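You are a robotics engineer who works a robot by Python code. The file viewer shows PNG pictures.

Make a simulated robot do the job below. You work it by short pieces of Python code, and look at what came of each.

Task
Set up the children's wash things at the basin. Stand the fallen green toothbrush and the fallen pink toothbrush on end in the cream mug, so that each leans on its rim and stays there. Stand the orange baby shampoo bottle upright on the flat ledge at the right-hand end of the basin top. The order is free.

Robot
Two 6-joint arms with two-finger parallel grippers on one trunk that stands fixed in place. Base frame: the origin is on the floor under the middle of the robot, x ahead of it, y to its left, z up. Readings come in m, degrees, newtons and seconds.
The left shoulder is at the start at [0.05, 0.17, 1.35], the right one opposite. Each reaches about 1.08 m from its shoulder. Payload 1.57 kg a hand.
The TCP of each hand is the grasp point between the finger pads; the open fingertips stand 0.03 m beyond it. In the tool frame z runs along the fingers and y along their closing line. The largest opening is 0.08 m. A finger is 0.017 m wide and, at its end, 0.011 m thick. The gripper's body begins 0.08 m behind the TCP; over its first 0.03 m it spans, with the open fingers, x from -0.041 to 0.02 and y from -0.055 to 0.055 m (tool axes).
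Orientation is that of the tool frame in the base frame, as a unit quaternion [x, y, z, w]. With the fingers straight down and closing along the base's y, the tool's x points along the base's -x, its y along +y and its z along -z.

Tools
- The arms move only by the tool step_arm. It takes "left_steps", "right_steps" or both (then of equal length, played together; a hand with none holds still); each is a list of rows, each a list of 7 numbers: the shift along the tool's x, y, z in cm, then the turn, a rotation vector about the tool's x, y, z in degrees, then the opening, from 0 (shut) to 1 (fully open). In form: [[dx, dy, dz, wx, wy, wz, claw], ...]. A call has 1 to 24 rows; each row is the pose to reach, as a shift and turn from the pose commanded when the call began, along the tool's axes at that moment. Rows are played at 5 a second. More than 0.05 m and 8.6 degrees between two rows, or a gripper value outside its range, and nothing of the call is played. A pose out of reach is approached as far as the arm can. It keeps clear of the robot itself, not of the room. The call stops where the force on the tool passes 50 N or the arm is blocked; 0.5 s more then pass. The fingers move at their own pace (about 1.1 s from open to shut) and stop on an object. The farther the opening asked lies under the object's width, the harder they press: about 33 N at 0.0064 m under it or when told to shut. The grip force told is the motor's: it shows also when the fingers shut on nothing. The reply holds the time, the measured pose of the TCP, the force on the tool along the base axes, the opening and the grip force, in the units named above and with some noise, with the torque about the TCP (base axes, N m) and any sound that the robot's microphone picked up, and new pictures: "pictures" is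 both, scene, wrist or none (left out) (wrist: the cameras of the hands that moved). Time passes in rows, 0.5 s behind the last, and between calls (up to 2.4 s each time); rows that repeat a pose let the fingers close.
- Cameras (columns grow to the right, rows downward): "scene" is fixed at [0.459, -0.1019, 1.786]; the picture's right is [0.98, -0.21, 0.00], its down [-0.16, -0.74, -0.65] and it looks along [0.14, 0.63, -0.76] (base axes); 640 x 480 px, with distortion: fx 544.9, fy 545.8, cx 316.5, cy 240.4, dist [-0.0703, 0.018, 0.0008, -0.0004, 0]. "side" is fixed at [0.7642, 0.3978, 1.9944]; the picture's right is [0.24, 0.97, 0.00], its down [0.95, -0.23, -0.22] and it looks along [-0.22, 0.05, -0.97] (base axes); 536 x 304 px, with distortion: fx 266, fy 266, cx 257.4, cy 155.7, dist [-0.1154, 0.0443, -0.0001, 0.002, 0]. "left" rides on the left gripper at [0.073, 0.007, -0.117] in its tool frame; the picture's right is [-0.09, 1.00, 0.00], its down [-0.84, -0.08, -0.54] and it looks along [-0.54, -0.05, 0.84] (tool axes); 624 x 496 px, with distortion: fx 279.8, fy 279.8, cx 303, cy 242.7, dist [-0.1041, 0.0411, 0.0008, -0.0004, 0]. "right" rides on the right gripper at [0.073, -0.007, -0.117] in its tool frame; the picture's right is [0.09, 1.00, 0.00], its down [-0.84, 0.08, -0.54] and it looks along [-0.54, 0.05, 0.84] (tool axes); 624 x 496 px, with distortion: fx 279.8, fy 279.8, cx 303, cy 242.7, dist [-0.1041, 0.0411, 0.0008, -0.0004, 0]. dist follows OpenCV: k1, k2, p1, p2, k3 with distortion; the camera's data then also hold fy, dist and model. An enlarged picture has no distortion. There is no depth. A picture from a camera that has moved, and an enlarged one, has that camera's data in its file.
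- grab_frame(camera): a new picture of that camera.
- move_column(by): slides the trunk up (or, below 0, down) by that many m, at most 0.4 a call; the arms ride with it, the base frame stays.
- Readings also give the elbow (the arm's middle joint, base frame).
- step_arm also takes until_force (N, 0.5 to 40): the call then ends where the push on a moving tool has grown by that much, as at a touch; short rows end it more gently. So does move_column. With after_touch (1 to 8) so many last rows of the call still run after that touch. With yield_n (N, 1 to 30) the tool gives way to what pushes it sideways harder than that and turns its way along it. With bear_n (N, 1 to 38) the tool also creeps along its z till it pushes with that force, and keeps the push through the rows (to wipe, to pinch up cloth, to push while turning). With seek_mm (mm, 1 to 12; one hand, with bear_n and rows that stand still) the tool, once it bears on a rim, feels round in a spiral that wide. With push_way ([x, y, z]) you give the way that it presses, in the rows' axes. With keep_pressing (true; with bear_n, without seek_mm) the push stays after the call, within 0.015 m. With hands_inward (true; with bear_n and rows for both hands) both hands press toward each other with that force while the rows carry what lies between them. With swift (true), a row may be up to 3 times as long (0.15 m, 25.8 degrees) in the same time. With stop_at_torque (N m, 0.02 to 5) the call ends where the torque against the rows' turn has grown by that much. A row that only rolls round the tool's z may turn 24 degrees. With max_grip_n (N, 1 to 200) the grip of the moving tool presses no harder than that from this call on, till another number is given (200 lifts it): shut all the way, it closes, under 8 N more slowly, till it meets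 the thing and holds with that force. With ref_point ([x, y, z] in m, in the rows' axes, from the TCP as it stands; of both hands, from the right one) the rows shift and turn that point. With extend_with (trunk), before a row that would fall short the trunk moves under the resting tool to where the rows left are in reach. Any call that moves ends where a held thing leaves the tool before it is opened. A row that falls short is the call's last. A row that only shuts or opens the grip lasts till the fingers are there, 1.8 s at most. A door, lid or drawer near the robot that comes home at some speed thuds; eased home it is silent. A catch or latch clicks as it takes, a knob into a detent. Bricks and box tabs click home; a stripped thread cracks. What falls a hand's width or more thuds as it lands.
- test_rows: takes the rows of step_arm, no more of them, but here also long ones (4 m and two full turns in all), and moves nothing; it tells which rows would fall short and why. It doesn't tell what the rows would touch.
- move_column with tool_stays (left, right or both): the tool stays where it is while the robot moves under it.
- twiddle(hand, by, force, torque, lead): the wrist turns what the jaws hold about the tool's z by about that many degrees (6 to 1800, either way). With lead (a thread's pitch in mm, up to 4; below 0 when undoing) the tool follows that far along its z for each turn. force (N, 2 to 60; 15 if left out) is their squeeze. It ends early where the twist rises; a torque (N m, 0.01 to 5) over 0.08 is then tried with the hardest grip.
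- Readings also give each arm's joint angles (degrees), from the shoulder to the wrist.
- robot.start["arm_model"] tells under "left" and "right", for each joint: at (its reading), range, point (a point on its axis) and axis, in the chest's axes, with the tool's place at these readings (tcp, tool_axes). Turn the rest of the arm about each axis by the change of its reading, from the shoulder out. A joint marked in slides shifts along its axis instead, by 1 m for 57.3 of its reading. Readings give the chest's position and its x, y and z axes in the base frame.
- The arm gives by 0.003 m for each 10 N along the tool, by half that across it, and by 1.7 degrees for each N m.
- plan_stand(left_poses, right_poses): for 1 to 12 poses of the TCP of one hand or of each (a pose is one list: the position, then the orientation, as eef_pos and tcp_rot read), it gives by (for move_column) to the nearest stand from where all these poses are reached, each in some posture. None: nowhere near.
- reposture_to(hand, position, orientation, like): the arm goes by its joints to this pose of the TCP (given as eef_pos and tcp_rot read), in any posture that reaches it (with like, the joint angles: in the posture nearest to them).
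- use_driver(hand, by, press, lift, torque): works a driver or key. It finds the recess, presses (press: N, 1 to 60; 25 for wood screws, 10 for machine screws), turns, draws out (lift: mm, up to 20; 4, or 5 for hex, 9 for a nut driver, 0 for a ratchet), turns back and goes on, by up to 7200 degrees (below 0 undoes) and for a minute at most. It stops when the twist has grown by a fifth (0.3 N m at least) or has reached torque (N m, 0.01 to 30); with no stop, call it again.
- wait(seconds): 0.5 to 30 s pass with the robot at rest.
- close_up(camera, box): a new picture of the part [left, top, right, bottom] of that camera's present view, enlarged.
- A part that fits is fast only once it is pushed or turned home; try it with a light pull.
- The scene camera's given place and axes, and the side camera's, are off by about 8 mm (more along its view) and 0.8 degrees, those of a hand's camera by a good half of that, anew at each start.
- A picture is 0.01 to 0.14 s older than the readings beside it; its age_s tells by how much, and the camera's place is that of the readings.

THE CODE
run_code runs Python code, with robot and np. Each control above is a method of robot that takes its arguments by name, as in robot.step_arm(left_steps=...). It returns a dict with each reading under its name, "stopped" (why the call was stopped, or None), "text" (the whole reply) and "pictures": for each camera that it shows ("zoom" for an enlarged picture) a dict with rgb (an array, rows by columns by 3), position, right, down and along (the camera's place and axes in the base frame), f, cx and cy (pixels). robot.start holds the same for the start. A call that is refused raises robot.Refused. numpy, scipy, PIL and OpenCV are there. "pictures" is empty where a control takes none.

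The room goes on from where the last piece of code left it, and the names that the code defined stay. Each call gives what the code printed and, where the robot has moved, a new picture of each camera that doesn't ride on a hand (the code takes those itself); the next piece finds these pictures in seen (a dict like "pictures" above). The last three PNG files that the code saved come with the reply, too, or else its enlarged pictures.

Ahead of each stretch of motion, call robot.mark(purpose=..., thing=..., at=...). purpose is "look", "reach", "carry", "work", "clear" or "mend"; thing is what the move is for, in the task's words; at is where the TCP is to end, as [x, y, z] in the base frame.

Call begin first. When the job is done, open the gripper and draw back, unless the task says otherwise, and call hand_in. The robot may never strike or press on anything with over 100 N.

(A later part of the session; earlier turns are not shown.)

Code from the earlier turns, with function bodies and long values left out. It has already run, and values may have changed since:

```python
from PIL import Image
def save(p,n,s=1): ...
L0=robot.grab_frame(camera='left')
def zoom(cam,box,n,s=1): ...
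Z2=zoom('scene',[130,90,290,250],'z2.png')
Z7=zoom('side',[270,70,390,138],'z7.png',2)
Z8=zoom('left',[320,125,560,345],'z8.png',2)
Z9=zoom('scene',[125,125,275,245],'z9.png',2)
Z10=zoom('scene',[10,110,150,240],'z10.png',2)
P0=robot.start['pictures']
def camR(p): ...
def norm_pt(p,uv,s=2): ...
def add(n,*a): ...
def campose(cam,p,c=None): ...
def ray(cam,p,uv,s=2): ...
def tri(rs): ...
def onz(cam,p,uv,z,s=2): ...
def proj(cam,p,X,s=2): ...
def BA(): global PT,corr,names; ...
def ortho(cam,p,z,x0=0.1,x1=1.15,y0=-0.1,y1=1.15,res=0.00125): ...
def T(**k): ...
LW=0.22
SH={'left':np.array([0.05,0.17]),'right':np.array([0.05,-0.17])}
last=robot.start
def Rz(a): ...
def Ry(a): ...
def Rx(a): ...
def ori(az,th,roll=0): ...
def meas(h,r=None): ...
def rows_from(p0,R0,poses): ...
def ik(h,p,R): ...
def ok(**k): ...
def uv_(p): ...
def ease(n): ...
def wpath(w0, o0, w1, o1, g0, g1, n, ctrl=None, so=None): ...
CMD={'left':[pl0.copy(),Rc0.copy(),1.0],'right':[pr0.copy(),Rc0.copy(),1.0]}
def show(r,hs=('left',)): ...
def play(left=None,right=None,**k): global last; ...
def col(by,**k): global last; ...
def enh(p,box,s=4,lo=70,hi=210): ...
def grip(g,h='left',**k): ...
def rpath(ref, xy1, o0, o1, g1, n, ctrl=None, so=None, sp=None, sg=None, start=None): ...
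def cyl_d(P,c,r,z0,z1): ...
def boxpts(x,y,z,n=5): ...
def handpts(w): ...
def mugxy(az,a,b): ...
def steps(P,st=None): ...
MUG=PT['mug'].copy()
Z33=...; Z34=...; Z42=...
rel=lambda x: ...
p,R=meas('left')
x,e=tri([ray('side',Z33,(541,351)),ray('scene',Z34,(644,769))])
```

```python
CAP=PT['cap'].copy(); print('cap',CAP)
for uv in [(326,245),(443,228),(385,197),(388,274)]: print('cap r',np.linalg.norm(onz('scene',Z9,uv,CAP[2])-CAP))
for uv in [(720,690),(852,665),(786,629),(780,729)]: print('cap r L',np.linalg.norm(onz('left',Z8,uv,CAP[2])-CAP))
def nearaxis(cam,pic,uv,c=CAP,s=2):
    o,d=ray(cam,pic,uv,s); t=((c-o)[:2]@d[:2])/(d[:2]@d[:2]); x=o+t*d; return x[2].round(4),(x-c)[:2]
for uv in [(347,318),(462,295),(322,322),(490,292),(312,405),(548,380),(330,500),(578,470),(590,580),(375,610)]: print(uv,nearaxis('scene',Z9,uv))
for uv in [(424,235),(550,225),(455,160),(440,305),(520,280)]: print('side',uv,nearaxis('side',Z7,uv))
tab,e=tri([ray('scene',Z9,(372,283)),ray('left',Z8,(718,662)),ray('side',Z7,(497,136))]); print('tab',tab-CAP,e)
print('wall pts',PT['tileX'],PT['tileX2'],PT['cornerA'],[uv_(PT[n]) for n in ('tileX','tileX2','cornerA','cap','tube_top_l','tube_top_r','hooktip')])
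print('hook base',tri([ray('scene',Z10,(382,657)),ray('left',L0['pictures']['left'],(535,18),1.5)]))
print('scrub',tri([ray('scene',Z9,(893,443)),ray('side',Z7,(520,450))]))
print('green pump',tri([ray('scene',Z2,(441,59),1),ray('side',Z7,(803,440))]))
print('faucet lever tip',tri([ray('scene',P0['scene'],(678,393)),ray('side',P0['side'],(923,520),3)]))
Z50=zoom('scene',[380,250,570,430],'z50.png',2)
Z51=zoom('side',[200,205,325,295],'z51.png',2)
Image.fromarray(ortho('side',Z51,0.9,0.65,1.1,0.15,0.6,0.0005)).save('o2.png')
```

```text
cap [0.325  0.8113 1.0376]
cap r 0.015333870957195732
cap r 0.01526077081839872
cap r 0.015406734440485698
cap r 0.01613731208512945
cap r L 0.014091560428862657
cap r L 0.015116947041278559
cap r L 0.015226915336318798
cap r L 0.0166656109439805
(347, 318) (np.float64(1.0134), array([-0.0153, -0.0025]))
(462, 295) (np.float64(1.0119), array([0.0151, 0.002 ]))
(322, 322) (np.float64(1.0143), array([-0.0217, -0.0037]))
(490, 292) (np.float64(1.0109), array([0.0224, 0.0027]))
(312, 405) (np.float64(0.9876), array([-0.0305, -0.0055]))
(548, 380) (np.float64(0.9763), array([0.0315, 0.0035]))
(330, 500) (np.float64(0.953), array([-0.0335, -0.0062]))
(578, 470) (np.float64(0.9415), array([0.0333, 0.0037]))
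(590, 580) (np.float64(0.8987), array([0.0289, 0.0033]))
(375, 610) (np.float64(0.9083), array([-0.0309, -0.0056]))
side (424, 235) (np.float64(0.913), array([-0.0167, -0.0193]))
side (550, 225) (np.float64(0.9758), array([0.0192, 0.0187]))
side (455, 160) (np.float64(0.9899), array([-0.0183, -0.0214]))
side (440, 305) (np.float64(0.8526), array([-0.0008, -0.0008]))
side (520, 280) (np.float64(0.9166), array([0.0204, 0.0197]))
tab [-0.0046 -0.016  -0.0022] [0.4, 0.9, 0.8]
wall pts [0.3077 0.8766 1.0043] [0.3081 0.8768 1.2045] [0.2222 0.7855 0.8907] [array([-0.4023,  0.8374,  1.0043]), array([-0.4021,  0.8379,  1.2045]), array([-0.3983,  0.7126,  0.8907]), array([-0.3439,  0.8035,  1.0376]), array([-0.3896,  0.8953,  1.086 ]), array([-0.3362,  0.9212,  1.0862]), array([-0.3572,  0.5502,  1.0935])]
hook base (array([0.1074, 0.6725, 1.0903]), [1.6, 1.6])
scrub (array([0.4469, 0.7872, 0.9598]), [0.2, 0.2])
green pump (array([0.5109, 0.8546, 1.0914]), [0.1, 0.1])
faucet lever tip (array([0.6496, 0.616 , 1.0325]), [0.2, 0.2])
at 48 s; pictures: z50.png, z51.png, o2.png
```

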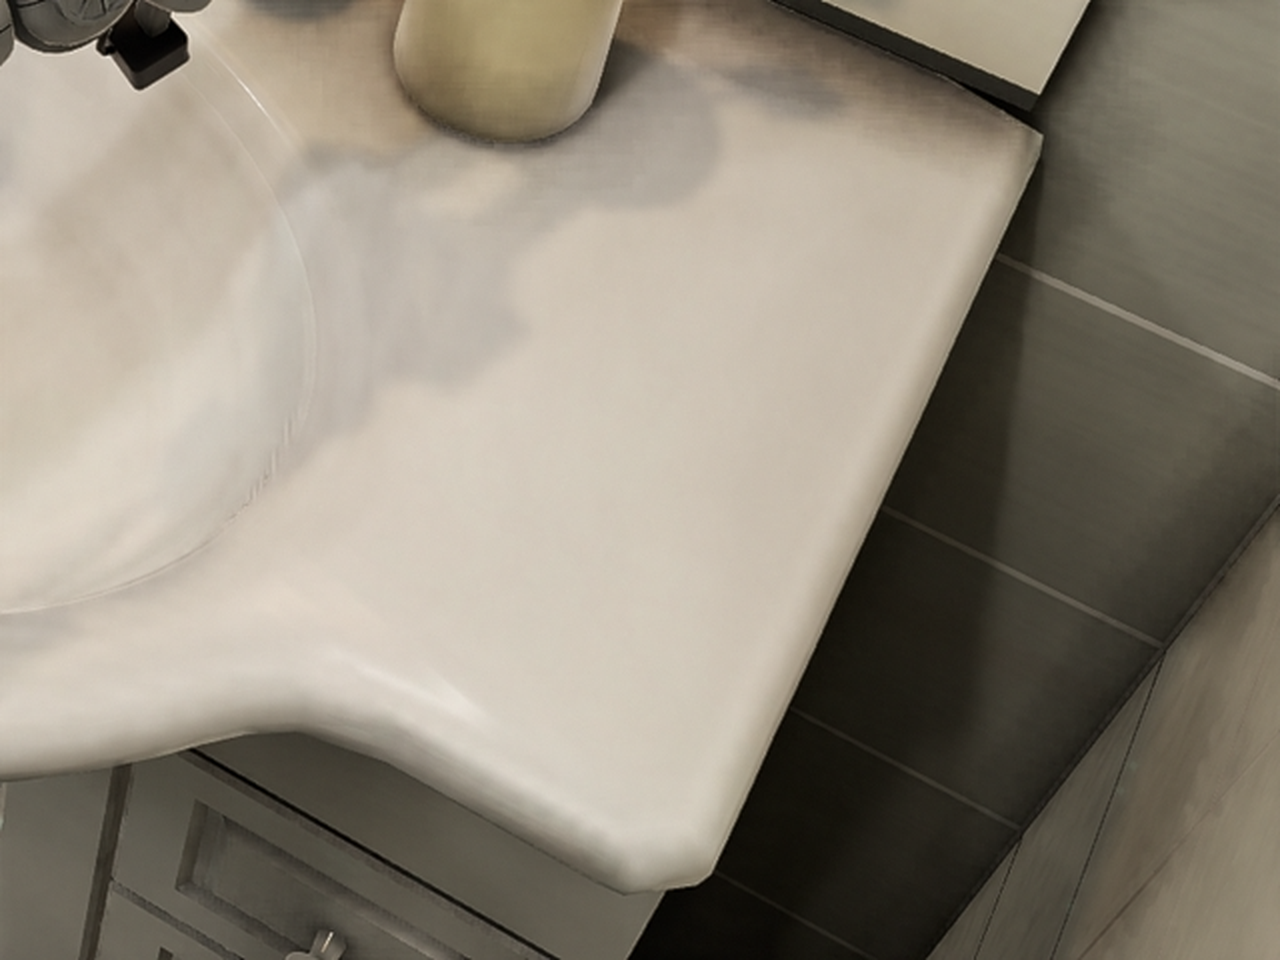

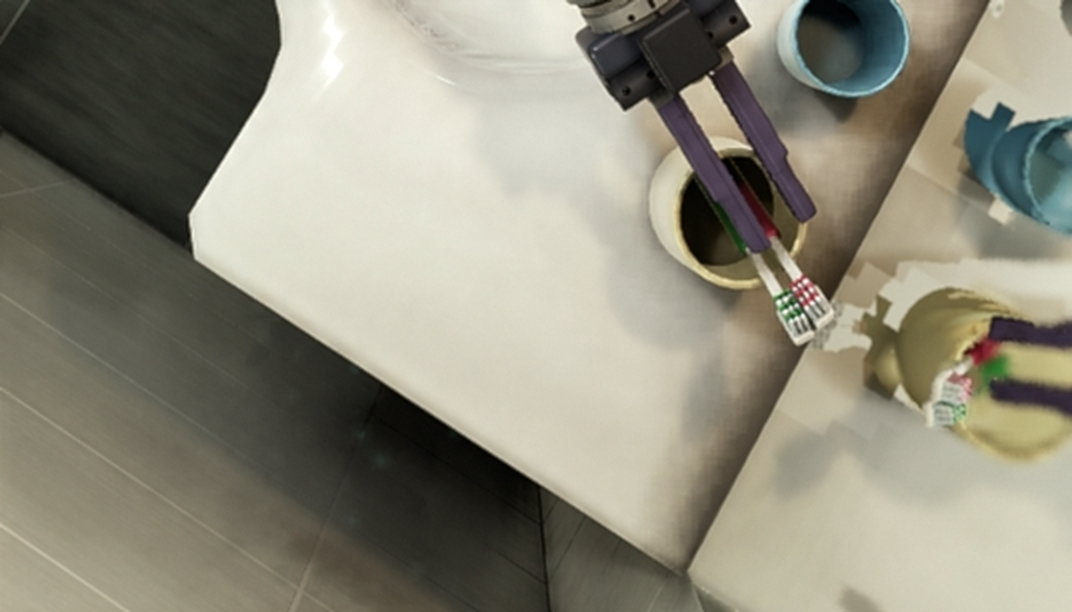

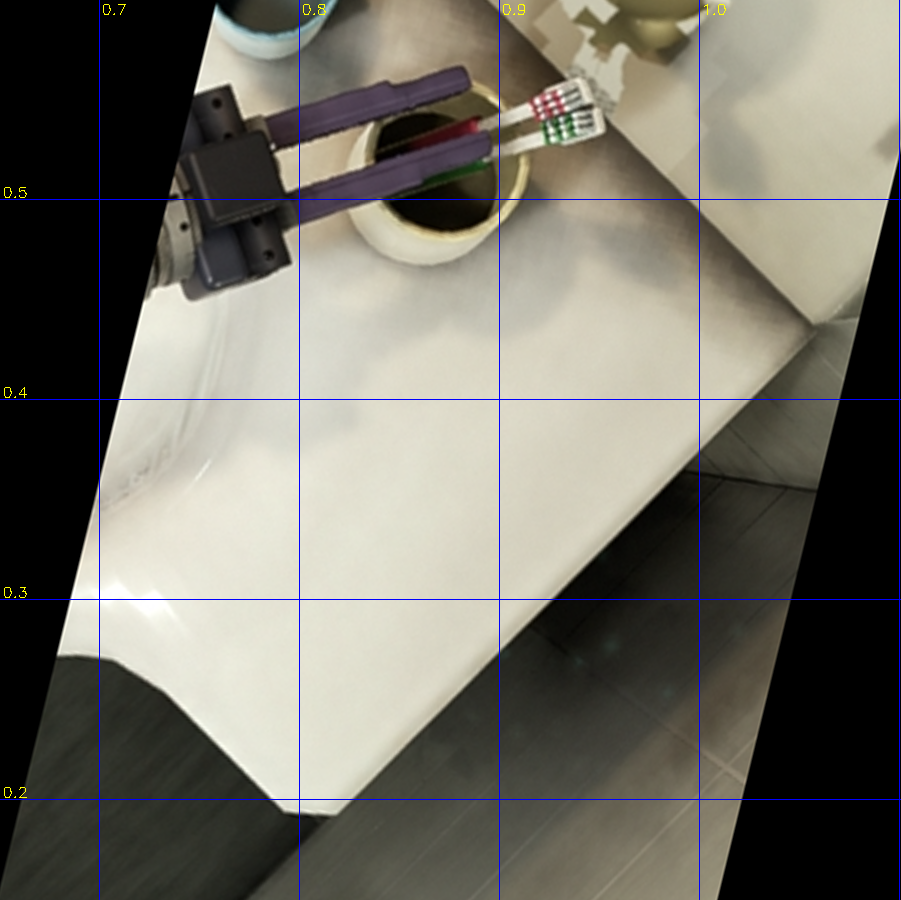

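```python
from scipy.interpolate import CubicSpline, PchipInterpolator
def spath(way,n,start=None):
    # way: rows of wrist x, y, az, tilt, opening; the first is the present pose
    p0,R0_,g0=CMD['left'] if start is None else start
    w0=p0-LW*R0_[:,2]; W=np.array(way,float); W[0,:2]=w0[:2]
    t=np.r_[0,np.cumsum(np.linalg.norm(np.diff(W[:,:2],axis=0),axis=1)**.8)]; t/=t[-1]
    cs=CubicSpline(t,W[:,:2],bc_type='natural'); os_=PchipInterpolator(t,W[:,2:]); out=[]
    for s in ease(n):
        a,th,g=os_(s); R=ori(a,th); out.append((np.array([*cs(s),w0[2]])+LW*R[:,2],R,float(np.clip(g,0,1))))
    return out
pol=lambda yaw,r: SH['left']+r*np.array([np.cos(np.radians(yaw)),np.sin(np.radians(yaw))])
BAZ,BTH=74,55
Rb=ori(BAZ,BTH); GB=np.array([0,0,.018]); pb=np.array([CAP[0],CAP[1],1.0285])-Rb@GB; wb=pb-LW*Rb[:,2]
w0=CMD['left'][0]-LW*CMD['left'][1][:,2]; up=wb[2]-w0[2]; print(pb,wb,up,'lowest tip',(pb+Rb@[.0085,0,.03])[2])
st=[CMD['left'][0]+[0,0,up],CMD['left'][1],CMD['left'][2]]
db=(Rz(BAZ)@[1,0,0])[:2]
WAY=[[0,0,19,73.5,.23],[*pol(30,.53),27,70,.4],[*pol(45,.44),50,61,.62],[*(wb[:2]-.07*db),BAZ-1,BTH,.72],[*(wb[:2]-.035*db),BAZ,BTH,.72],[*wb[:2],BAZ,BTH,.72]]
PB=spath(WAY,22,st)
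OB=dict(mug=(MUG,.04,1.012),blue=((.785,.6),.035,.992),tap1=((.66,.627),.03,1.045),tap2=((.715,.68),.04,1.045),scrub=((.447,.787),.055,.962),soap=((.35,.733),.06,.948),pump=((.511,.855),.06,1.095),tube=((.386,.898),.032,1.09),hook=((.125,.655),.04,1.12))
def clear(Pts): 
    d={k:cyl_d(Pts,c,r,.5,z).min() for k,(c,r,z) in OB.items()}; d['wall']=((Pts[:,0]-Pts[:,1])/2**.5).min()+.400; return d
for p,R,g in PB:
    H=p+handpts(g*.08)@R.T; d=clear(H); k=min(d,key=d.get)
    print(ik('left',p,R).round(3),p+R@GB,k,round(d[k],3),'cap',round(cyl_d(H,CAP,.0155,1.0,1.038).min(),3),'body',round(min(cyl_d(H,CAP,.034,.9,.99).min(),cyl_d(H,CAP,.025,.9,1.012).min()),3))
print(steps(PB,st))
```

```text
[0.3209 0.7971 1.0388] [0.2712 0.6239 1.165 ] 0.06901471398948655 lowest tip 1.014654290387331
[ 25.43    0.657   1.165 -20.545 -17.688  21.473] [0.8591 0.5266 1.0973] mug 0.074 cap 0.401 body 0.397
[ 25.621   0.648   1.165 -20.44  -17.789  21.375] [0.8493 0.5252 1.0969] mug 0.073 cap 0.397 body 0.393
[ 25.958   0.632   1.165 -19.783 -17.962  20.713] [0.8327 0.5234 1.0959] mug 0.072 cap 0.392 body 0.388
[ 26.488   0.61    1.165 -18.06  -18.234  18.948] [0.8089 0.5224 1.0942] mug 0.071 cap 0.386 body 0.382
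[ 27.31    0.583   1.165 -14.974 -18.68   15.766] [0.7777 0.5236 1.0914] mug 0.073 cap 0.379 body 0.375
[ 28.45    0.556   1.165 -11.35  -19.338  12.009] [0.7436 0.5282 1.0877] tap1 0.077 cap 0.369 body 0.364
[ 29.95    0.531   1.165  -8.257 -20.187   8.79 ] [0.7093 0.5362 1.0837] tap1 0.053 cap 0.354 body 0.348
[ 31.899   0.508   1.165  -4.649 -21.386   4.992] [0.6735 0.5498 1.0785] tap1 0.028 cap 0.338 body 0.332
[ 34.33    0.489   1.165   0.056 -23.109  -0.06 ] [0.6342 0.5691 1.0716] tap1 0.022 cap 0.309 body 0.304
[ 37.259   0.471   1.165   4.393 -25.207  -4.854] [0.5916 0.5917 1.0639] tap1 0.037 cap 0.274 body 0.27
[ 40.711   0.455   1.165   7.488 -27.387  -8.421] [0.546  0.6156 1.0565] tap1 0.055 cap 0.24 body 0.231
[ 44.715   0.441   1.165   8.908 -29.284 -10.187] [0.4981 0.6391 1.05  ] tap1 0.095 cap 0.19 body 0.179
[ 49.257   0.428   1.165  10.076 -31.107 -11.724] [0.4463 0.663  1.0439] scrub 0.083 cap 0.136 body 0.126
[ 53.978   0.421   1.165  12.068 -33.185 -14.331] [0.3924 0.6873 1.0376] soap 0.076 cap 0.085 body 0.08
[ 58.265   0.42    1.165  13.817 -35.061 -16.724] [0.3456 0.7101 1.0322] soap 0.07 cap 0.058 body 0.052
[ 61.428   0.428   1.165  14.734 -36.225 -18.055] [0.3152 0.7318 1.029 ] wall 0.062 cap 0.05 body 0.044
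[ 62.91    0.446   1.165  14.664 -36.362 -18.001] [0.3085 0.7539 1.0285] wall 0.042 cap 0.038 body 0.033
[ 63.242   0.468   1.165  14.916 -36.411 -18.314] [0.3143 0.775  1.0285] wall 0.031 cap 0.021 body 0.018
[ 63.515   0.484   1.165  14.568 -36.344 -17.882] [0.3198 0.791  1.0285] wall 0.024 cap 0.013 body 0.008
[ 63.785   0.496   1.165  14.213 -36.277 -17.442] [0.3228 0.8023 1.0285] wall 0.018 cap 0.013 body 0.005
[ 63.957   0.503   1.165  13.985 -36.235 -17.159] [0.3244 0.8091 1.0285] wall 0.015 cap 0.013 body 0.005
[ 64.014   0.505   1.165  13.909 -36.221 -17.065] [0.325  0.8113 1.0285] wall 0.013 cap 0.013 body 0.005
(np.float64(0.05760798271766366), np.float64(6.722391808312581))
at 48 s; pictures: none, as the robot has not moved
```

```python
def ease(n,a=.16):
    t=np.arange(1,n+1)/n
    v=np.minimum(1,np.minimum((t-.5/n)/a,(1-t+.5/n)/a)); s=np.cumsum(v); return s/s[-1]
def resample(P,st,n):
    Q=[st]+list(P); L=np.r_[0,np.cumsum([np.linalg.norm(a[0]-b[0]) for a,b in zip(Q,Q[1:])])]; L/=L[-1]
    return [Q[int(np.argmin(np.abs(L-s)))] for s in ease(n,.2)[:-1]]+[Q[-1]]
WAY=[[0,0,19,73.5,.23],[*pol(28,.525),24,70,.38],[*pol(44,.44),48,61,.56],[*(wb[:2]-.07*db),BAZ-1,BTH,.64],[*(wb[:2]-.035*db),BAZ,BTH,.64],[*wb[:2],BAZ,BTH,.64]]
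up=0.0705; st=[CMD['left'][0]+[0,0,up],CMD['left'][1],CMD['left'][2]]
dense=spath(WAY,600,st); PB=resample(dense,st,24)
D=[clear(p+handpts(g*.08)@R.T) for p,R,g in dense[::10]+[dense[-1]]]; mn={k:round(min(d[k] for d in D),3) for k in D[0]}; print(mn,steps(PB,st),min(ik('left',p,R)[1] for p,R,g in dense))
print('cap',min(cyl_d(p+handpts(g*.08)@R.T,CAP,.0155,1.0,1.038).min() for p,R,g in dense[300::5]))
assert mn['tap1']>.03 and steps(PB,st)[0]<.049
r=col(up)
robot.mark(purpose='reach',thing='orange baby shampoo bottle',at=[float(x) for x in PB[-1][0]])
r=play(PB,pictures='wrist'); st10=last
Z52=zoom('left',[180,80,430,300],'z52.png',1.5)
Z53=zoom('scene',[125,125,245,215],'z53.png',1.5)
Z54=zoom('side',[285,65,375,116],'z54.png',2)
```

```text
{'mug': np.float64(0.072), 'blue': np.float64(0.095), 'tap1': np.float64(0.032), 'tap2': np.float64(0.092), 'scrub': np.float64(0.063), 'soap': np.float64(0.068), 'pump': np.float64(0.091), 'tube': np.float64(0.053), 'hook': np.float64(0.054), 'wall': np.float64(0.016)} (np.float64(0.037017829247446676), np.float64(4.46430226127314)) 0.4189309290827725
cap 0.009597145571989658
t 49.4 stopped None chest [-0.0007, -0.0003, 1.1678]
left [0.8463, 0.5211, 1.1039] [-0.131, 0.791, 0.098, 0.589] F [0.7, -0.6, 0.1] w 0.0181 gf 0.1 q [25.3, 0.0, 7.4, 7.4, 20.4, -17.8, -21.4] cmd [0.846  0.5215 1.104 ]
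t 54.6 stopped None chest [0.0009, 0.001, 1.1675]
left [0.3202, 0.7966, 1.0405] [-0.532, 0.71, 0.277, 0.369] F [-0.2, -0.5, 0.3] w 0.0511 gf 0.1 q [64.1, 0.0, 3.0, 2.9, -13.6, -36.2, 16.6] cmd [0.3209 0.7971 1.0403]
left joints allow a turn about the tool's z of [190.0, -150.0]
at 55 s; pictures: scene, side, z52.png, z53.png, z54.png
```

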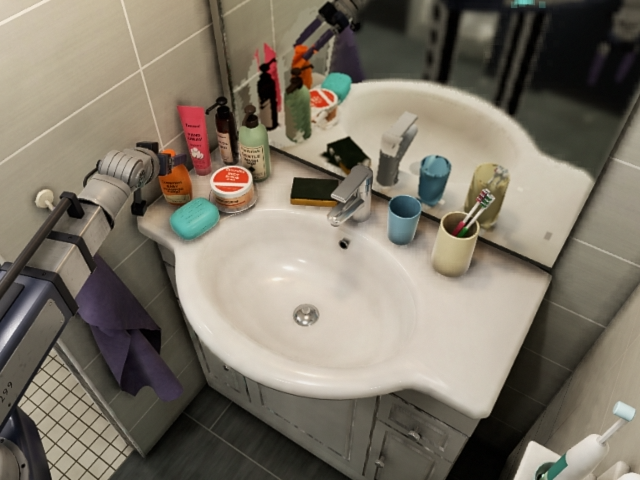

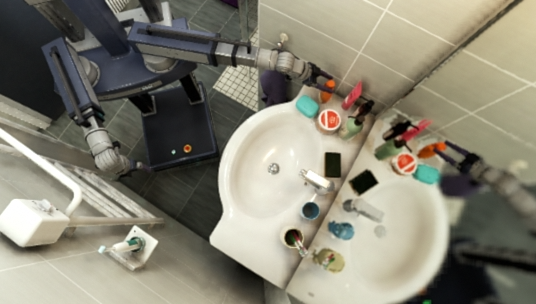

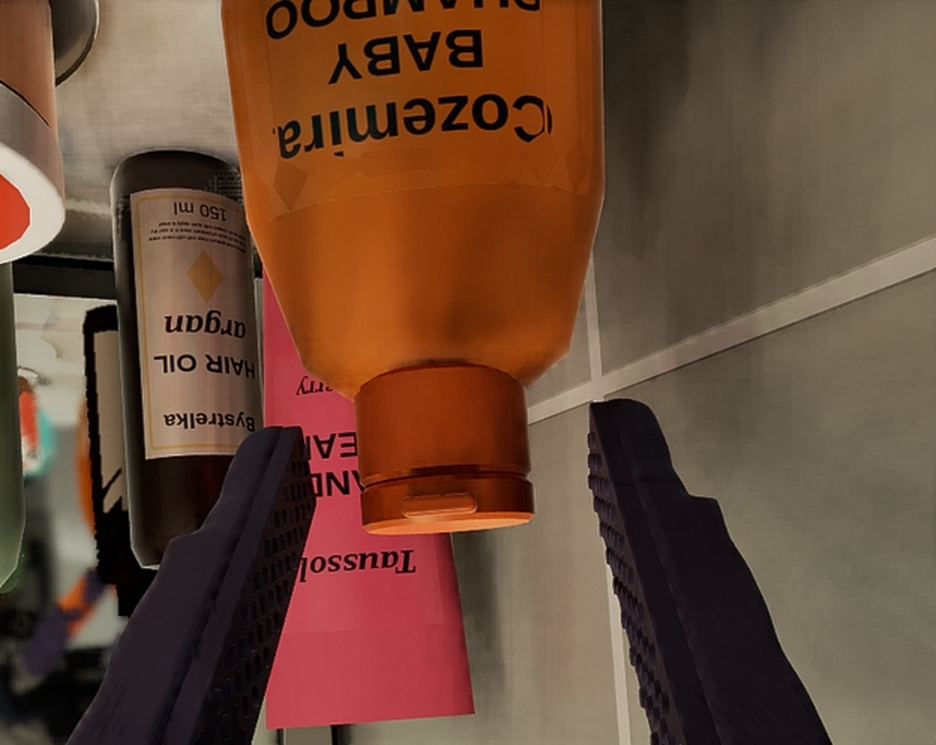

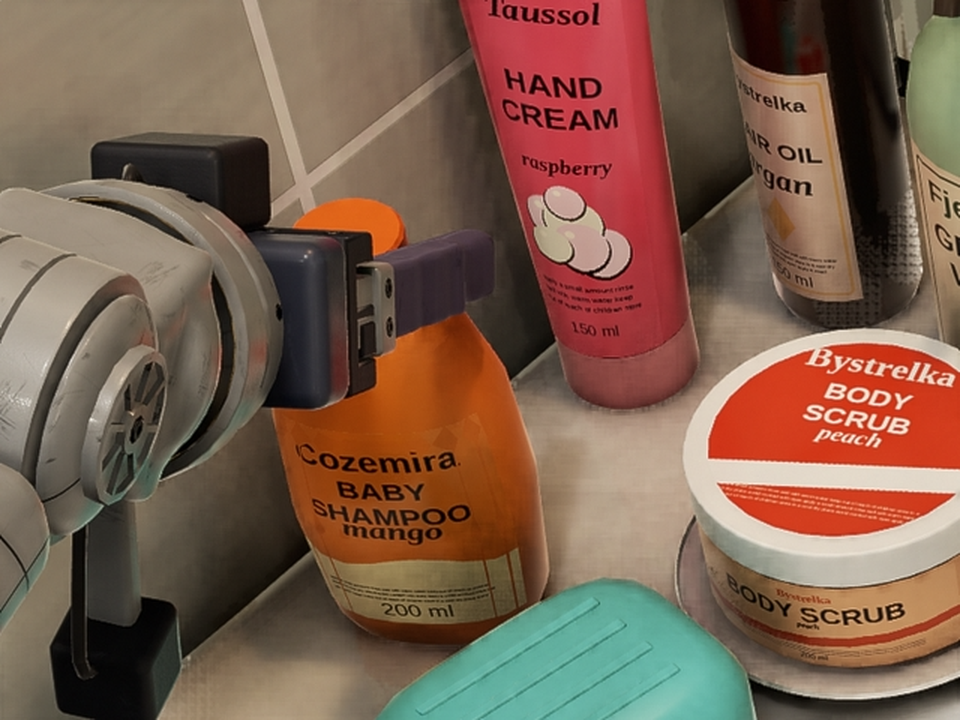

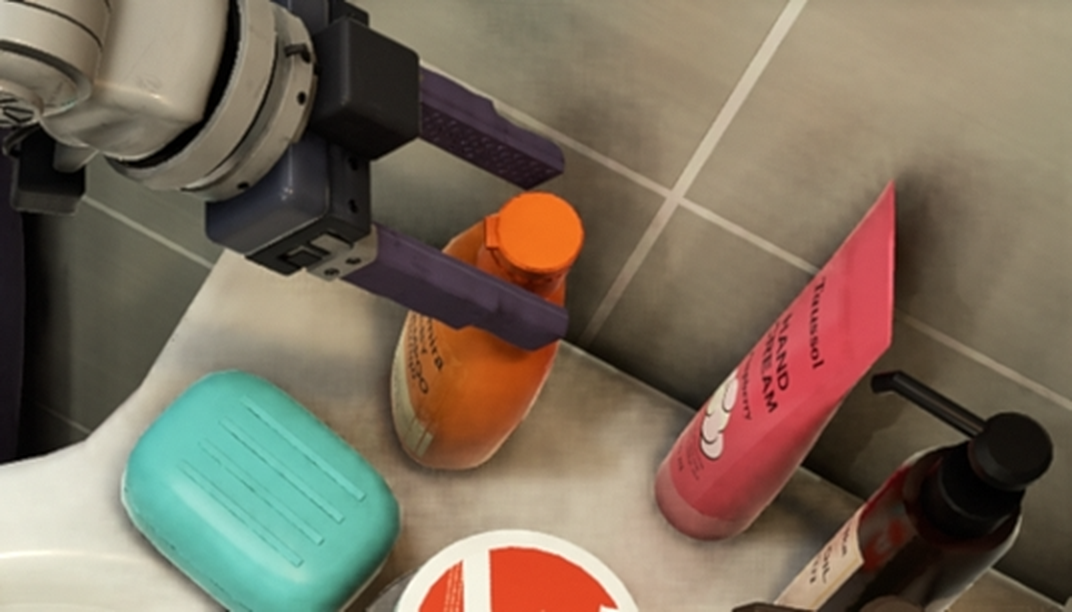

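```python
relb=lambda x: Rz(-BAZ)@(x-CAP)
x,e=tri([ray('left',Z52,(590,404),1.5),ray('side',Z54,(529,189))]); print('left finger low corner',relb(x),e)
x,e=tri([ray('left',Z52,(449,523),1.5),ray('side',Z54,(539,231)),ray('scene',Z9,(385,236))]); print('cap top',relb(x),e)
x,e=tri([ray('left',Z52,(440,506),1.5),ray('side',Z54,(487,232)),ray('scene',Z9,(372,283))]); print('tab',relb(x),e)
p,R=meas('left'); print(relb(p+R@[.0075,.026,.03]),relb(p+R@[-.0075,.026,.03]))
```

```text
left finger low corner [ 0.0015  0.0268 -0.019 ] [0.4, 0.4]
cap top [-0.001  -0.0004  0.0005] [0.1, 0.3, 0.1]
tab [-0.0184 -0.0007 -0.0009] [0.2, 0.4, 0.5]
[ 0.0049  0.0265 -0.0205] [ 0.0135  0.0264 -0.0082]
at 55 s; pictures: none, as the robot has not moved
```

```python
p,R,_=CMD['left']; p1=p+Rz(BAZ)@[.005,-.0008,0]
r=play([(p1,R,.55),(p1,R,0)],max_grip_n=28); st11=last
Z55=zoom('left',[150,20,460,290],'z55.png',1.5)
Z56=zoom('side',[285,65,375,116],'z56.png',2)
```

```text
t 55.9 stopped None chest [0.001, 0.0012, 1.1674]
left [0.3215, 0.801, 1.0395] [-0.533, 0.709, 0.277, 0.369] F [-0.3, 0.5, 0.0] w 0.0304 gf 25.1 q [64.1, 0.0, 3.1, 3.1, -13.5, -36.1, 16.6] cmd [0.3231 0.8017 1.0403]
left joints allow a turn about the tool's z of [190.0, -150.0]
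at 56 s; pictures: scene, side, z55.png, z56.png
```

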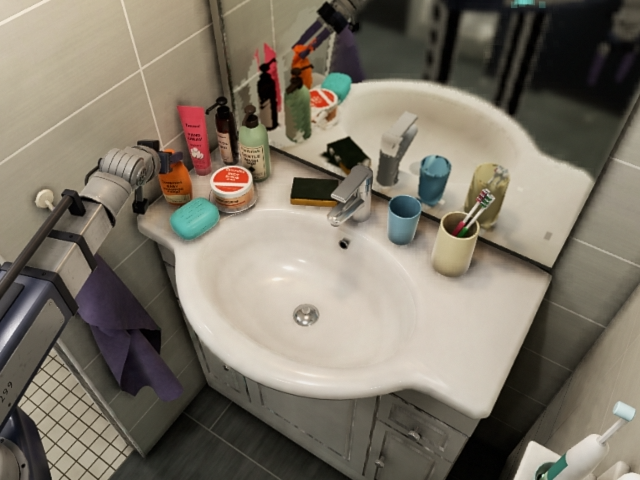

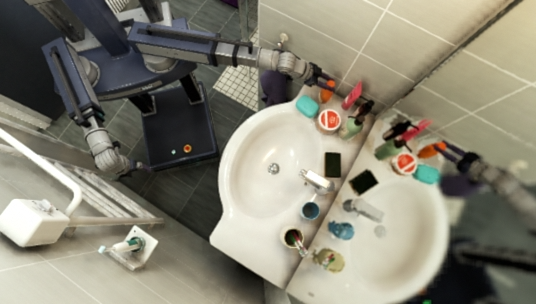

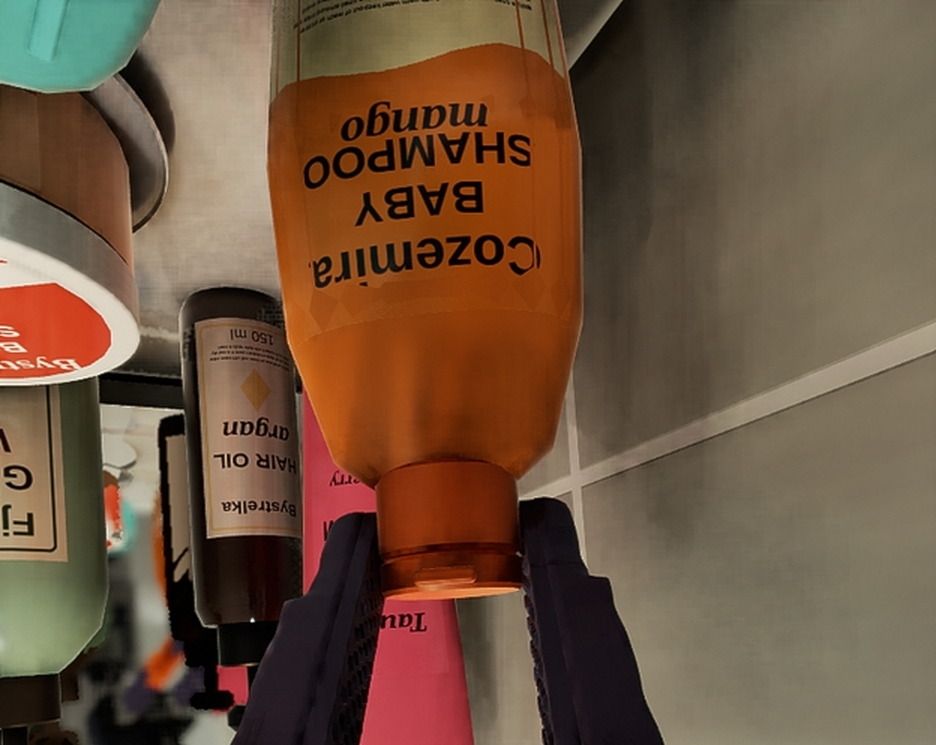

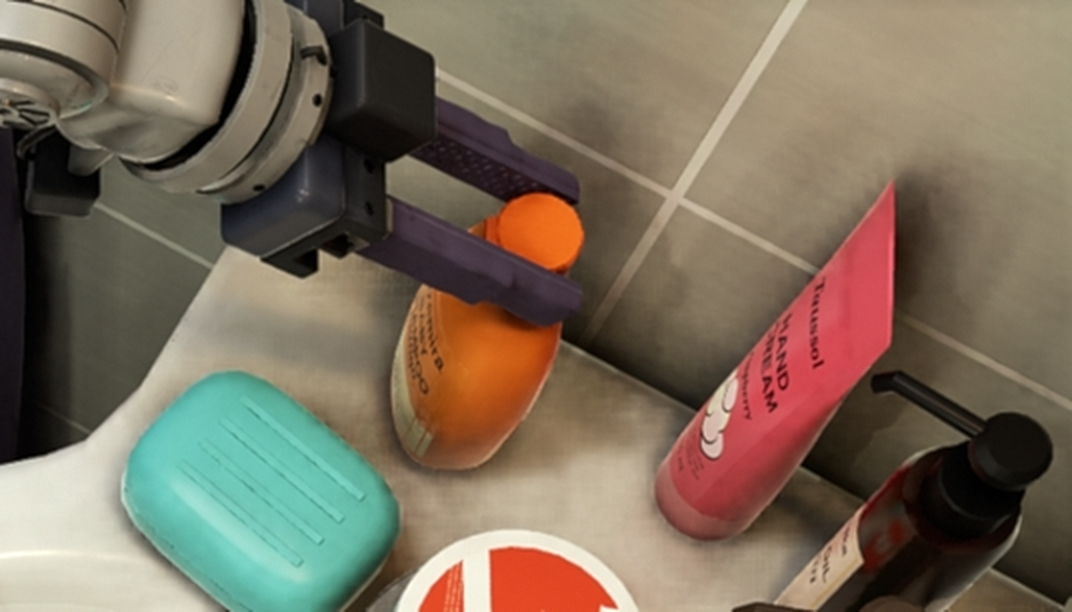

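```python
p,R,_=CMD['left']; CT=R.T@(CAP-p)
BOT=np.array([R.T@(np.array([CAP[0],CAP[1],z])+Rz(BAZ)@[.024*np.cos(a),.035*np.sin(a),0]-p) for z in (.9,.93,.96,1.0) for a in np.linspace(0,2*np.pi,16,endpoint=False)])
TG=np.array([0.865,0.362]); EAZ=42; Re=ori(EAZ,BTH); we=TG-(Re@CT)[:2]-LW*Re[:2,2]
UP=0.08; st=[p+[0,0,UP],R,0]
WAY=[[0,0,BAZ,BTH,0],[*pol(57,.45),66,BTH,0],[*pol(38,.435),53,BTH,0],[*pol(17,.53),44,BTH,0],[*we,EAZ,BTH,0]]
dense=spath(WAY,600,st); PC=resample(dense,st,24)
D=[clear(q+np.vstack([handpts(.03),BOT])@Q.T) for q,Q,g in dense[::10]+[dense[-1]]]; mn={k:float(round(min(d[k] for d in D),3)) for k in D[0]}; print(mn,steps(PC,st),min(ik('left',q,Q)[1] for q,Q,g in dense))
for q,Q,g in PC[::3]+[PC[-1]]: print(ik('left',q,Q).round(3),q+Q@CT)
```

```text
{'mug': 0.064, 'blue': 0.11, 'tap1': 0.069, 'tap2': 0.134, 'scrub': 0.024, 'soap': 0.032, 'pump': 0.095, 'tube': 0.049, 'hook': 0.081, 'wall': 0.023} (np.float64(0.03820274523617226), np.float64(2.8528151243353284)) 0.4282084454437913
[ 63.81    0.507   1.246  13.777 -36.197 -16.901] [0.3265 0.8078 1.1176]
[ 60.162   0.47    1.246  12.498 -35.98  -15.318] [0.3509 0.7555 1.1176]
[ 50.358   0.431   1.246  14.293 -36.292 -17.541] [0.4176 0.668  1.1176]
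[ 38.704   0.434   1.246  19.833 -37.571 -24.468] [0.5014 0.5941 1.1176]
[ 27.287   0.466   1.246  26.736 -39.959 -33.312] [0.5912 0.5254 1.1176]
[ 17.863   0.523   1.246  32.362 -42.769 -40.801] [0.6833 0.4634 1.1176]
[ 10.421   0.6     1.246  37.254 -46.105 -47.647] [0.7792 0.4077 1.1176]
[  6.158   0.665   1.246  39.916 -48.403 -51.566] [0.8514 0.369  1.1176]
[  5.446   0.677   1.246  40.383 -48.851 -52.273] [0.865  0.362  1.1176]
at 56 s; pictures: none, as the robot has not moved
```

```python
robot.mark(purpose='carry',thing='orange baby shampoo bottle',at=[float(x) for x in PC[-1][0]-[0,0,UP]])
r=col(UP)
Z57=zoom('left',[150,20,460,290],'z57.png',1.5)
def omask(z):
    a=np.asarray(z['rgb']).astype(float); return (a[...,0]>1.6*a[...,1])&(a[...,1]>1.5*a[...,2])&(a[...,0]>40)
m0,m1=omask(Z55),omask(Z57); iou=(m0&m1).sum()/(m0|m1).sum(); print('overlap',iou)
if r['stopped'] is None and r['left_width']>0.028 and iou>.8:
    r=play(PC); st12=last
    Z58=zoom('left',[150,20,460,290],'z58.png',1.5)
    Z59=zoom('scene',[400,180,600,360],'z59.png',2)
```

```text
t 57.4 stopped None chest [0.0008, 0.0011, 1.2466]
left [0.3236, 0.8013, 1.1209] [-0.532, 0.709, 0.278, 0.369] F [-0.2, -0.1, -1.7] w 0.0304 gf 24.6 q [64.0, 0.0, 3.1, 3.1, -13.7, -36.2, 16.7] cmd [0.3231 0.8017 1.1203]
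overlap 0.7853308214230067
at 57 s; pictures: scene, side, z57.png
```

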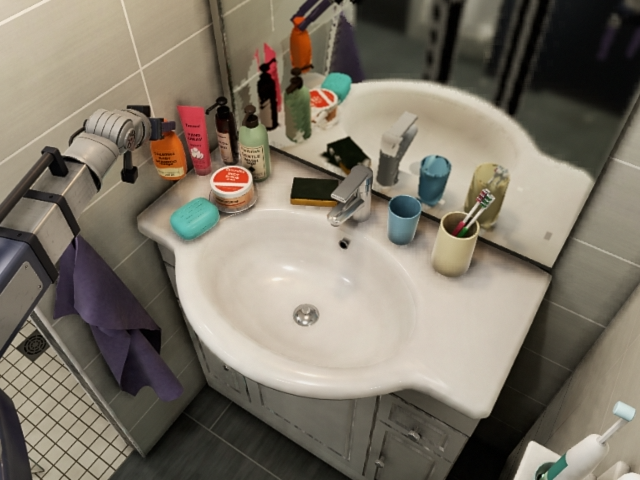

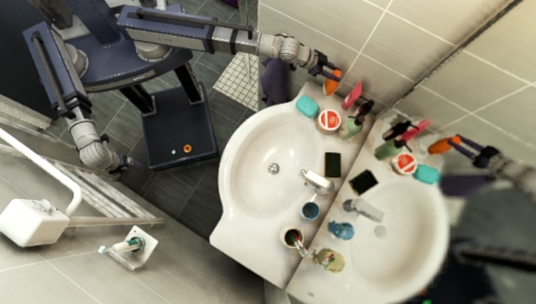

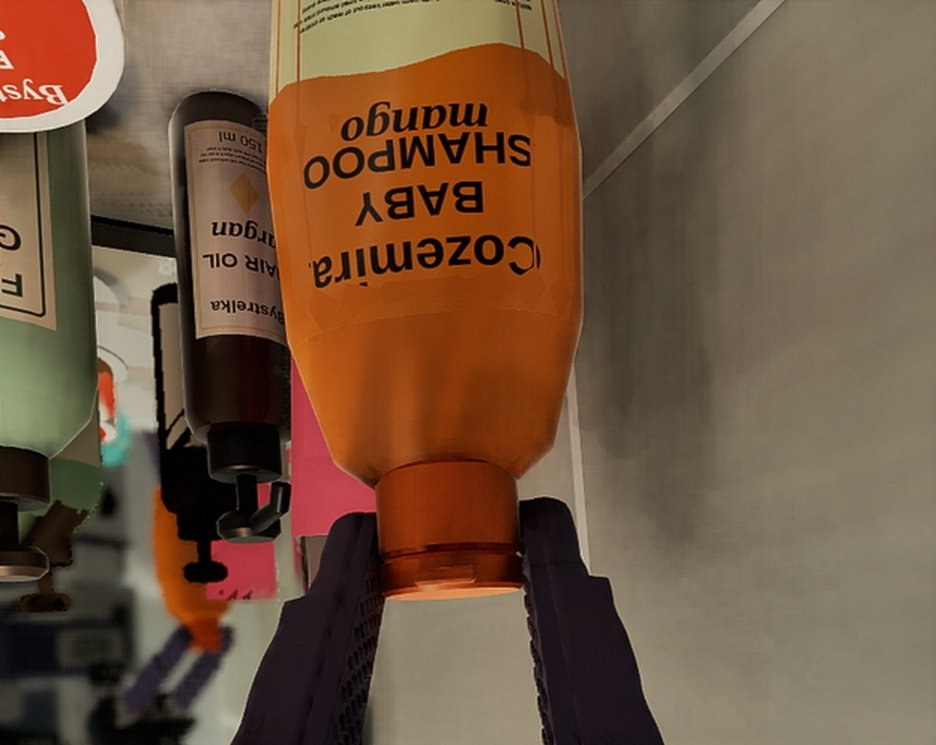

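```python
r=play(PC); st12=last
Z58=zoom('left',[150,20,460,290],'z58.png',1.5)
Z59=zoom('scene',[400,180,600,360],'z59.png',2)
```

```text
t 62.6 stopped None chest [0.0015, 0.0003, 1.2475]
left [0.8569, 0.3518, 1.1197] [-0.318, 0.828, 0.168, 0.43] F [0.7, 0.4, -2.0] w 0.0304 gf 25.0 q [5.3, 0.0, 7.9, 7.9, -40.6, -49.0, 52.4] cmd [0.8583 0.3549 1.1203]
left joints allow a turn about the tool's z of [220.0, -120.0]
at 63 s; pictures: scene, side, z58.png, z59.png
```

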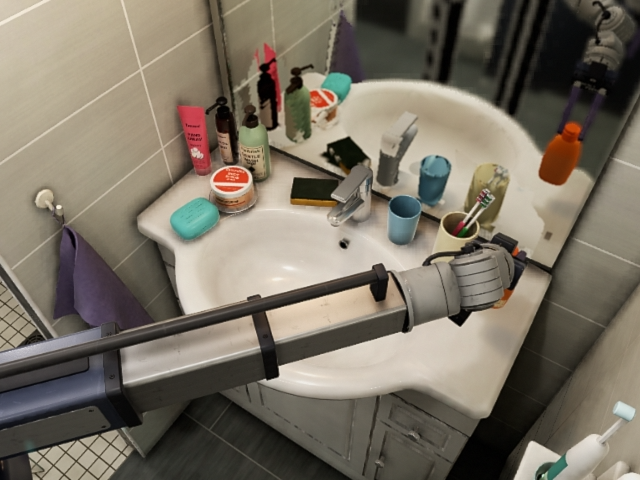

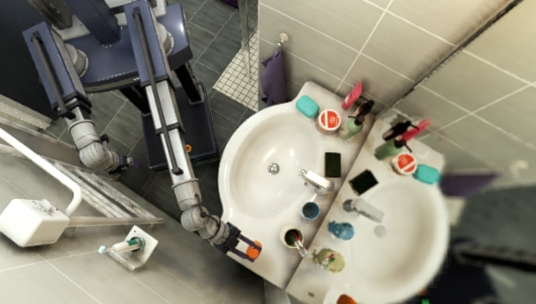

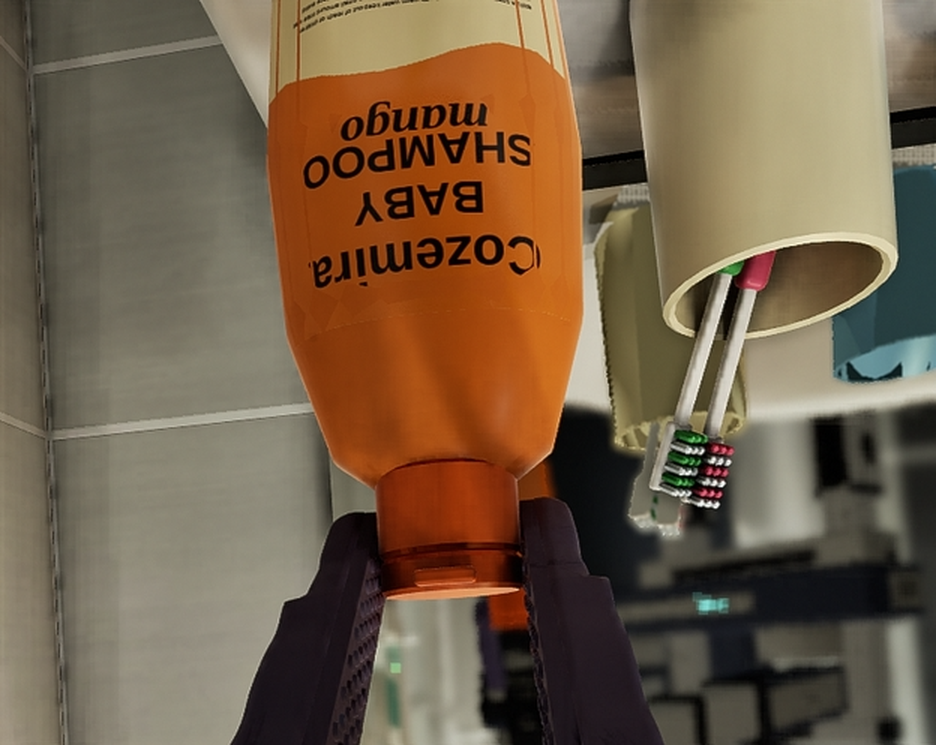

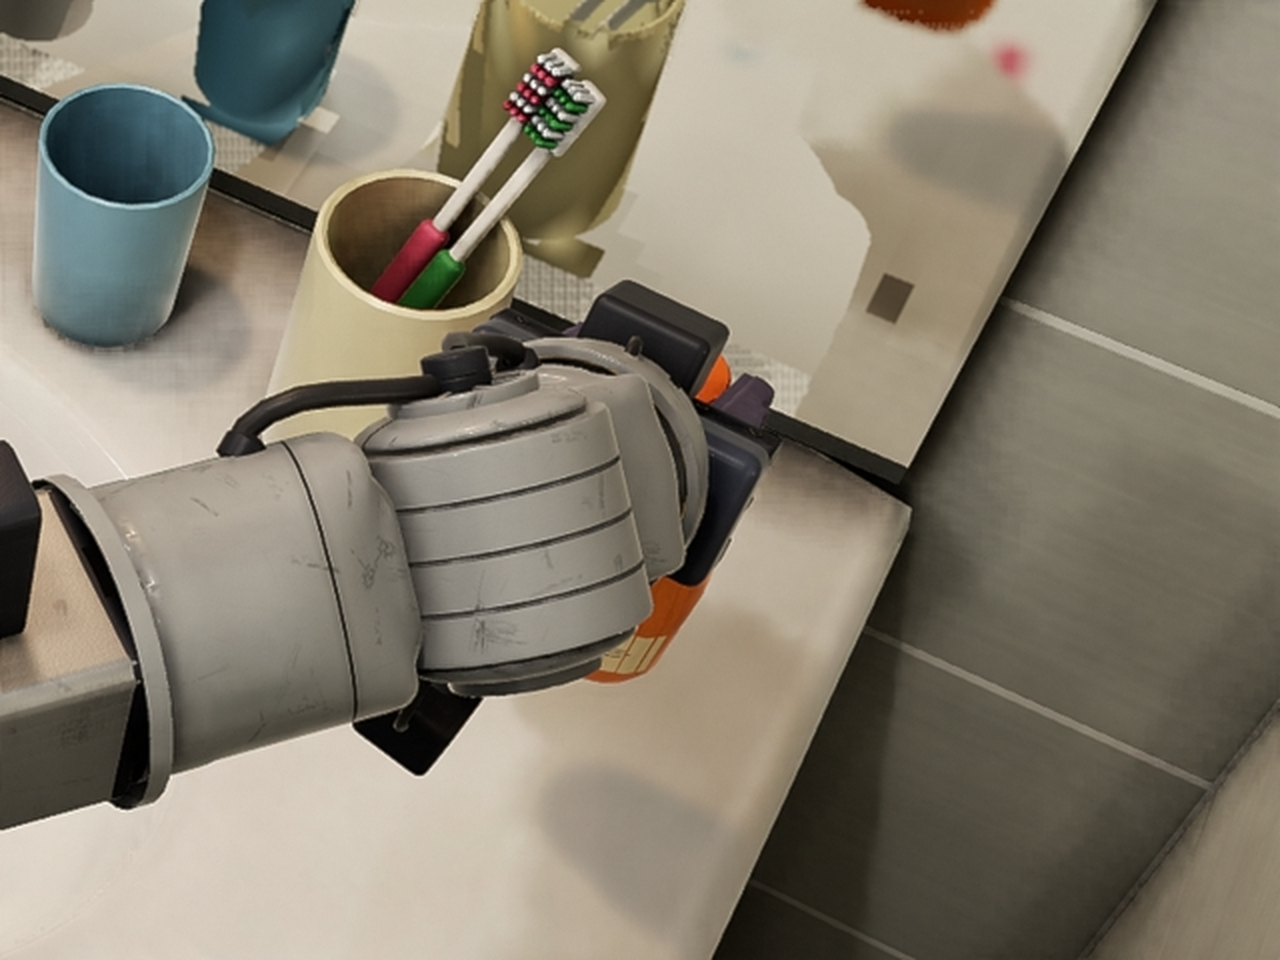

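```python
r=col(-0.072)
if r['stopped'] is None: r=col(-0.0105,until_force=2.5)
st13=last
Z60=zoom('scene',[420,250,560,380],'z60.png',1.5)
Z61=zoom('left',[150,0,460,290],'z61.png',1.5)
```

```text
t 64.1 stopped None chest [0.0012, 0.0008, 1.1763]
left [0.8582, 0.3534, 1.0479] [-0.317, 0.829, 0.166, 0.43] F [-0.1, 1.2, -1.9] w 0.0304 gf 24.8 q [5.3, 0.0, 7.9, 7.9, -40.4, -49.1, 52.3] cmd [0.8583 0.3549 1.0483]
t 65.5 stopped the force on the tool changed by as much as was asked; the commanded pose is now the measured one chest [0.0015, 0.0014, 1.1672]
left [0.8578, 0.3531, 1.0409] [-0.317, 0.828, 0.166, 0.431] F [0.3, 0.5, -1.6] w 0.0304 gf 25.4 q [5.3, 0.0, 7.9, 7.9, -40.6, -49.0, 52.4] cmd [0.8583 0.3549 1.0392]
at 65 s; pictures: scene, side, z60.png, z61.png
```

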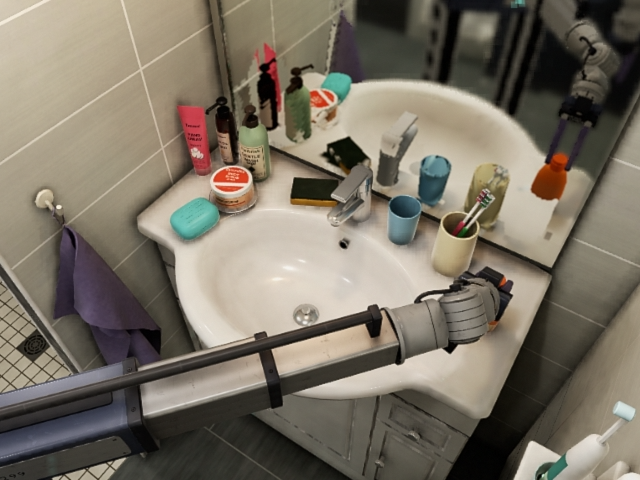

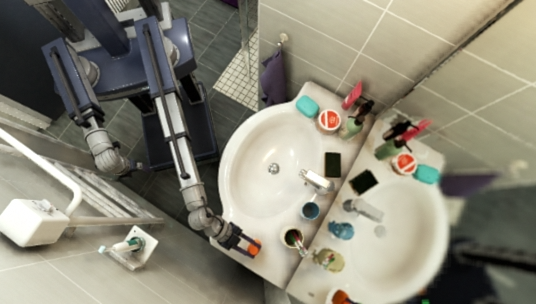

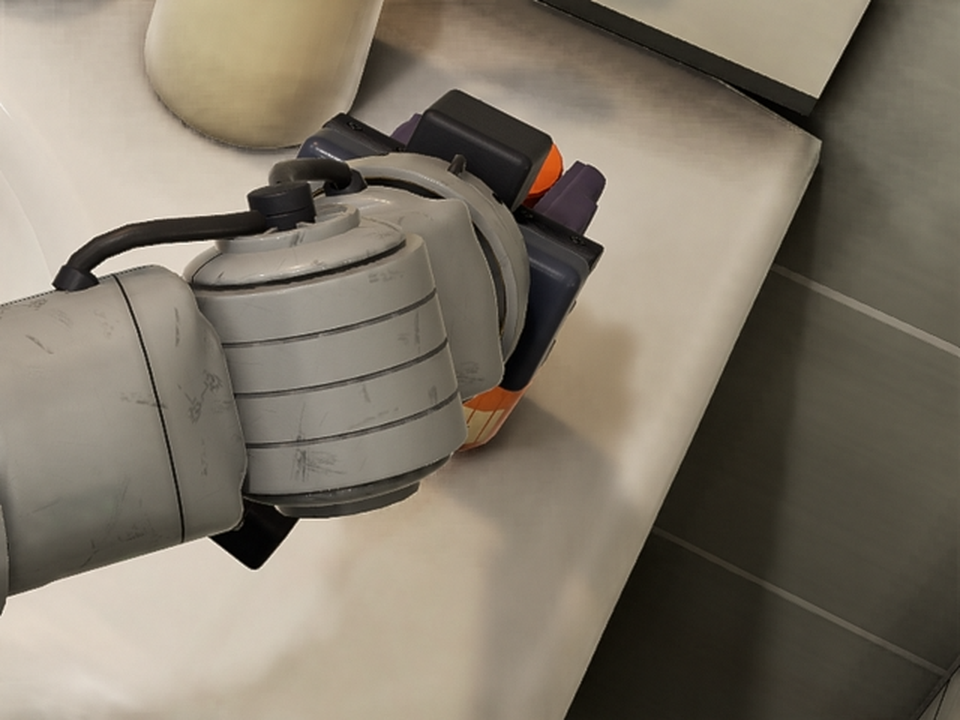

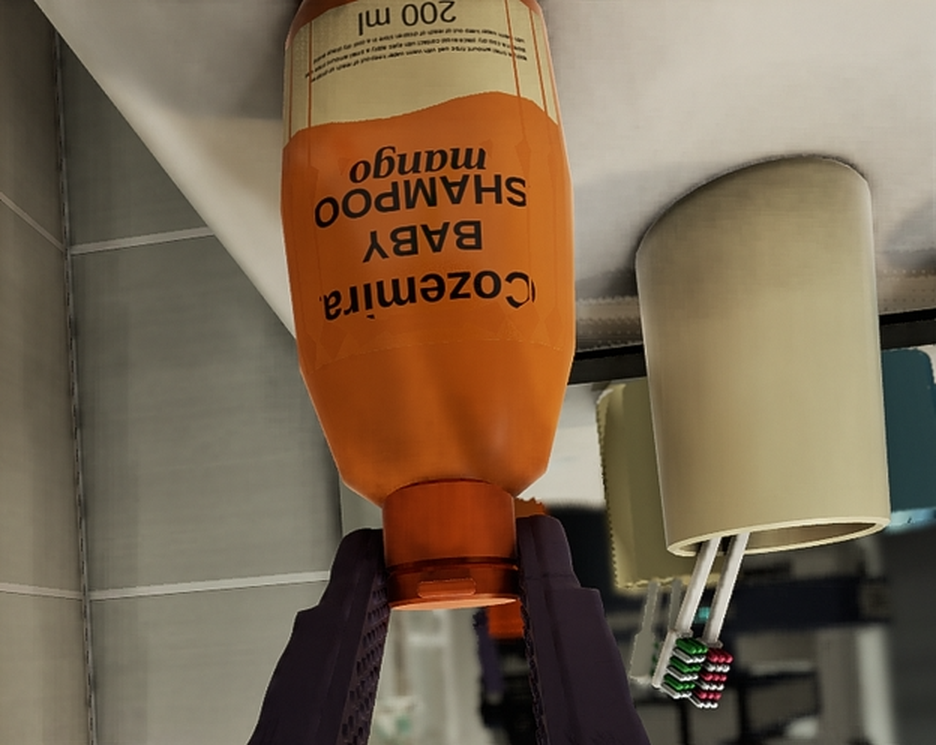

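```python
p,R=meas('left'); CMD['left']=[p,R,0.0]
back=lambda s: p+Rz(EAZ)@[-.15*s,.03*s**3,0]
robot.mark(purpose='clear',thing='orange baby shampoo bottle',at=[float(x) for x in back(1)])
PRt=[(p,R,.7)]+[(back(s),R,.7+.3*min(1,2*s)) for s in ease(8,.3)]
r=play(PRt,pictures='wrist')
save(r['pictures']['left'],'w9.png',1.5)
Z62=zoom('scene',[400,175,570,350],'z62.png',2)
Z63=zoom('side',[215,208,335,277],'z63.png',2)
```

```text
t 68.2 stopped None chest [0.001, 0.0012, 1.1672]
left [0.7245, 0.2759, 1.0416] [-0.318, 0.828, 0.167, 0.431] F [-0.8, 0.5, -0.1] w 0.0799 gf 0.1 q [-1.6, 0.0, 4.0, 4.0, -44.8, -53.6, 58.9] cmd [0.7263 0.275  1.0409]
left joints allow a turn about the tool's z of [230.0, -110.0]
at 68 s; pictures: scene, side, w9.png, z62.png, z63.png
```

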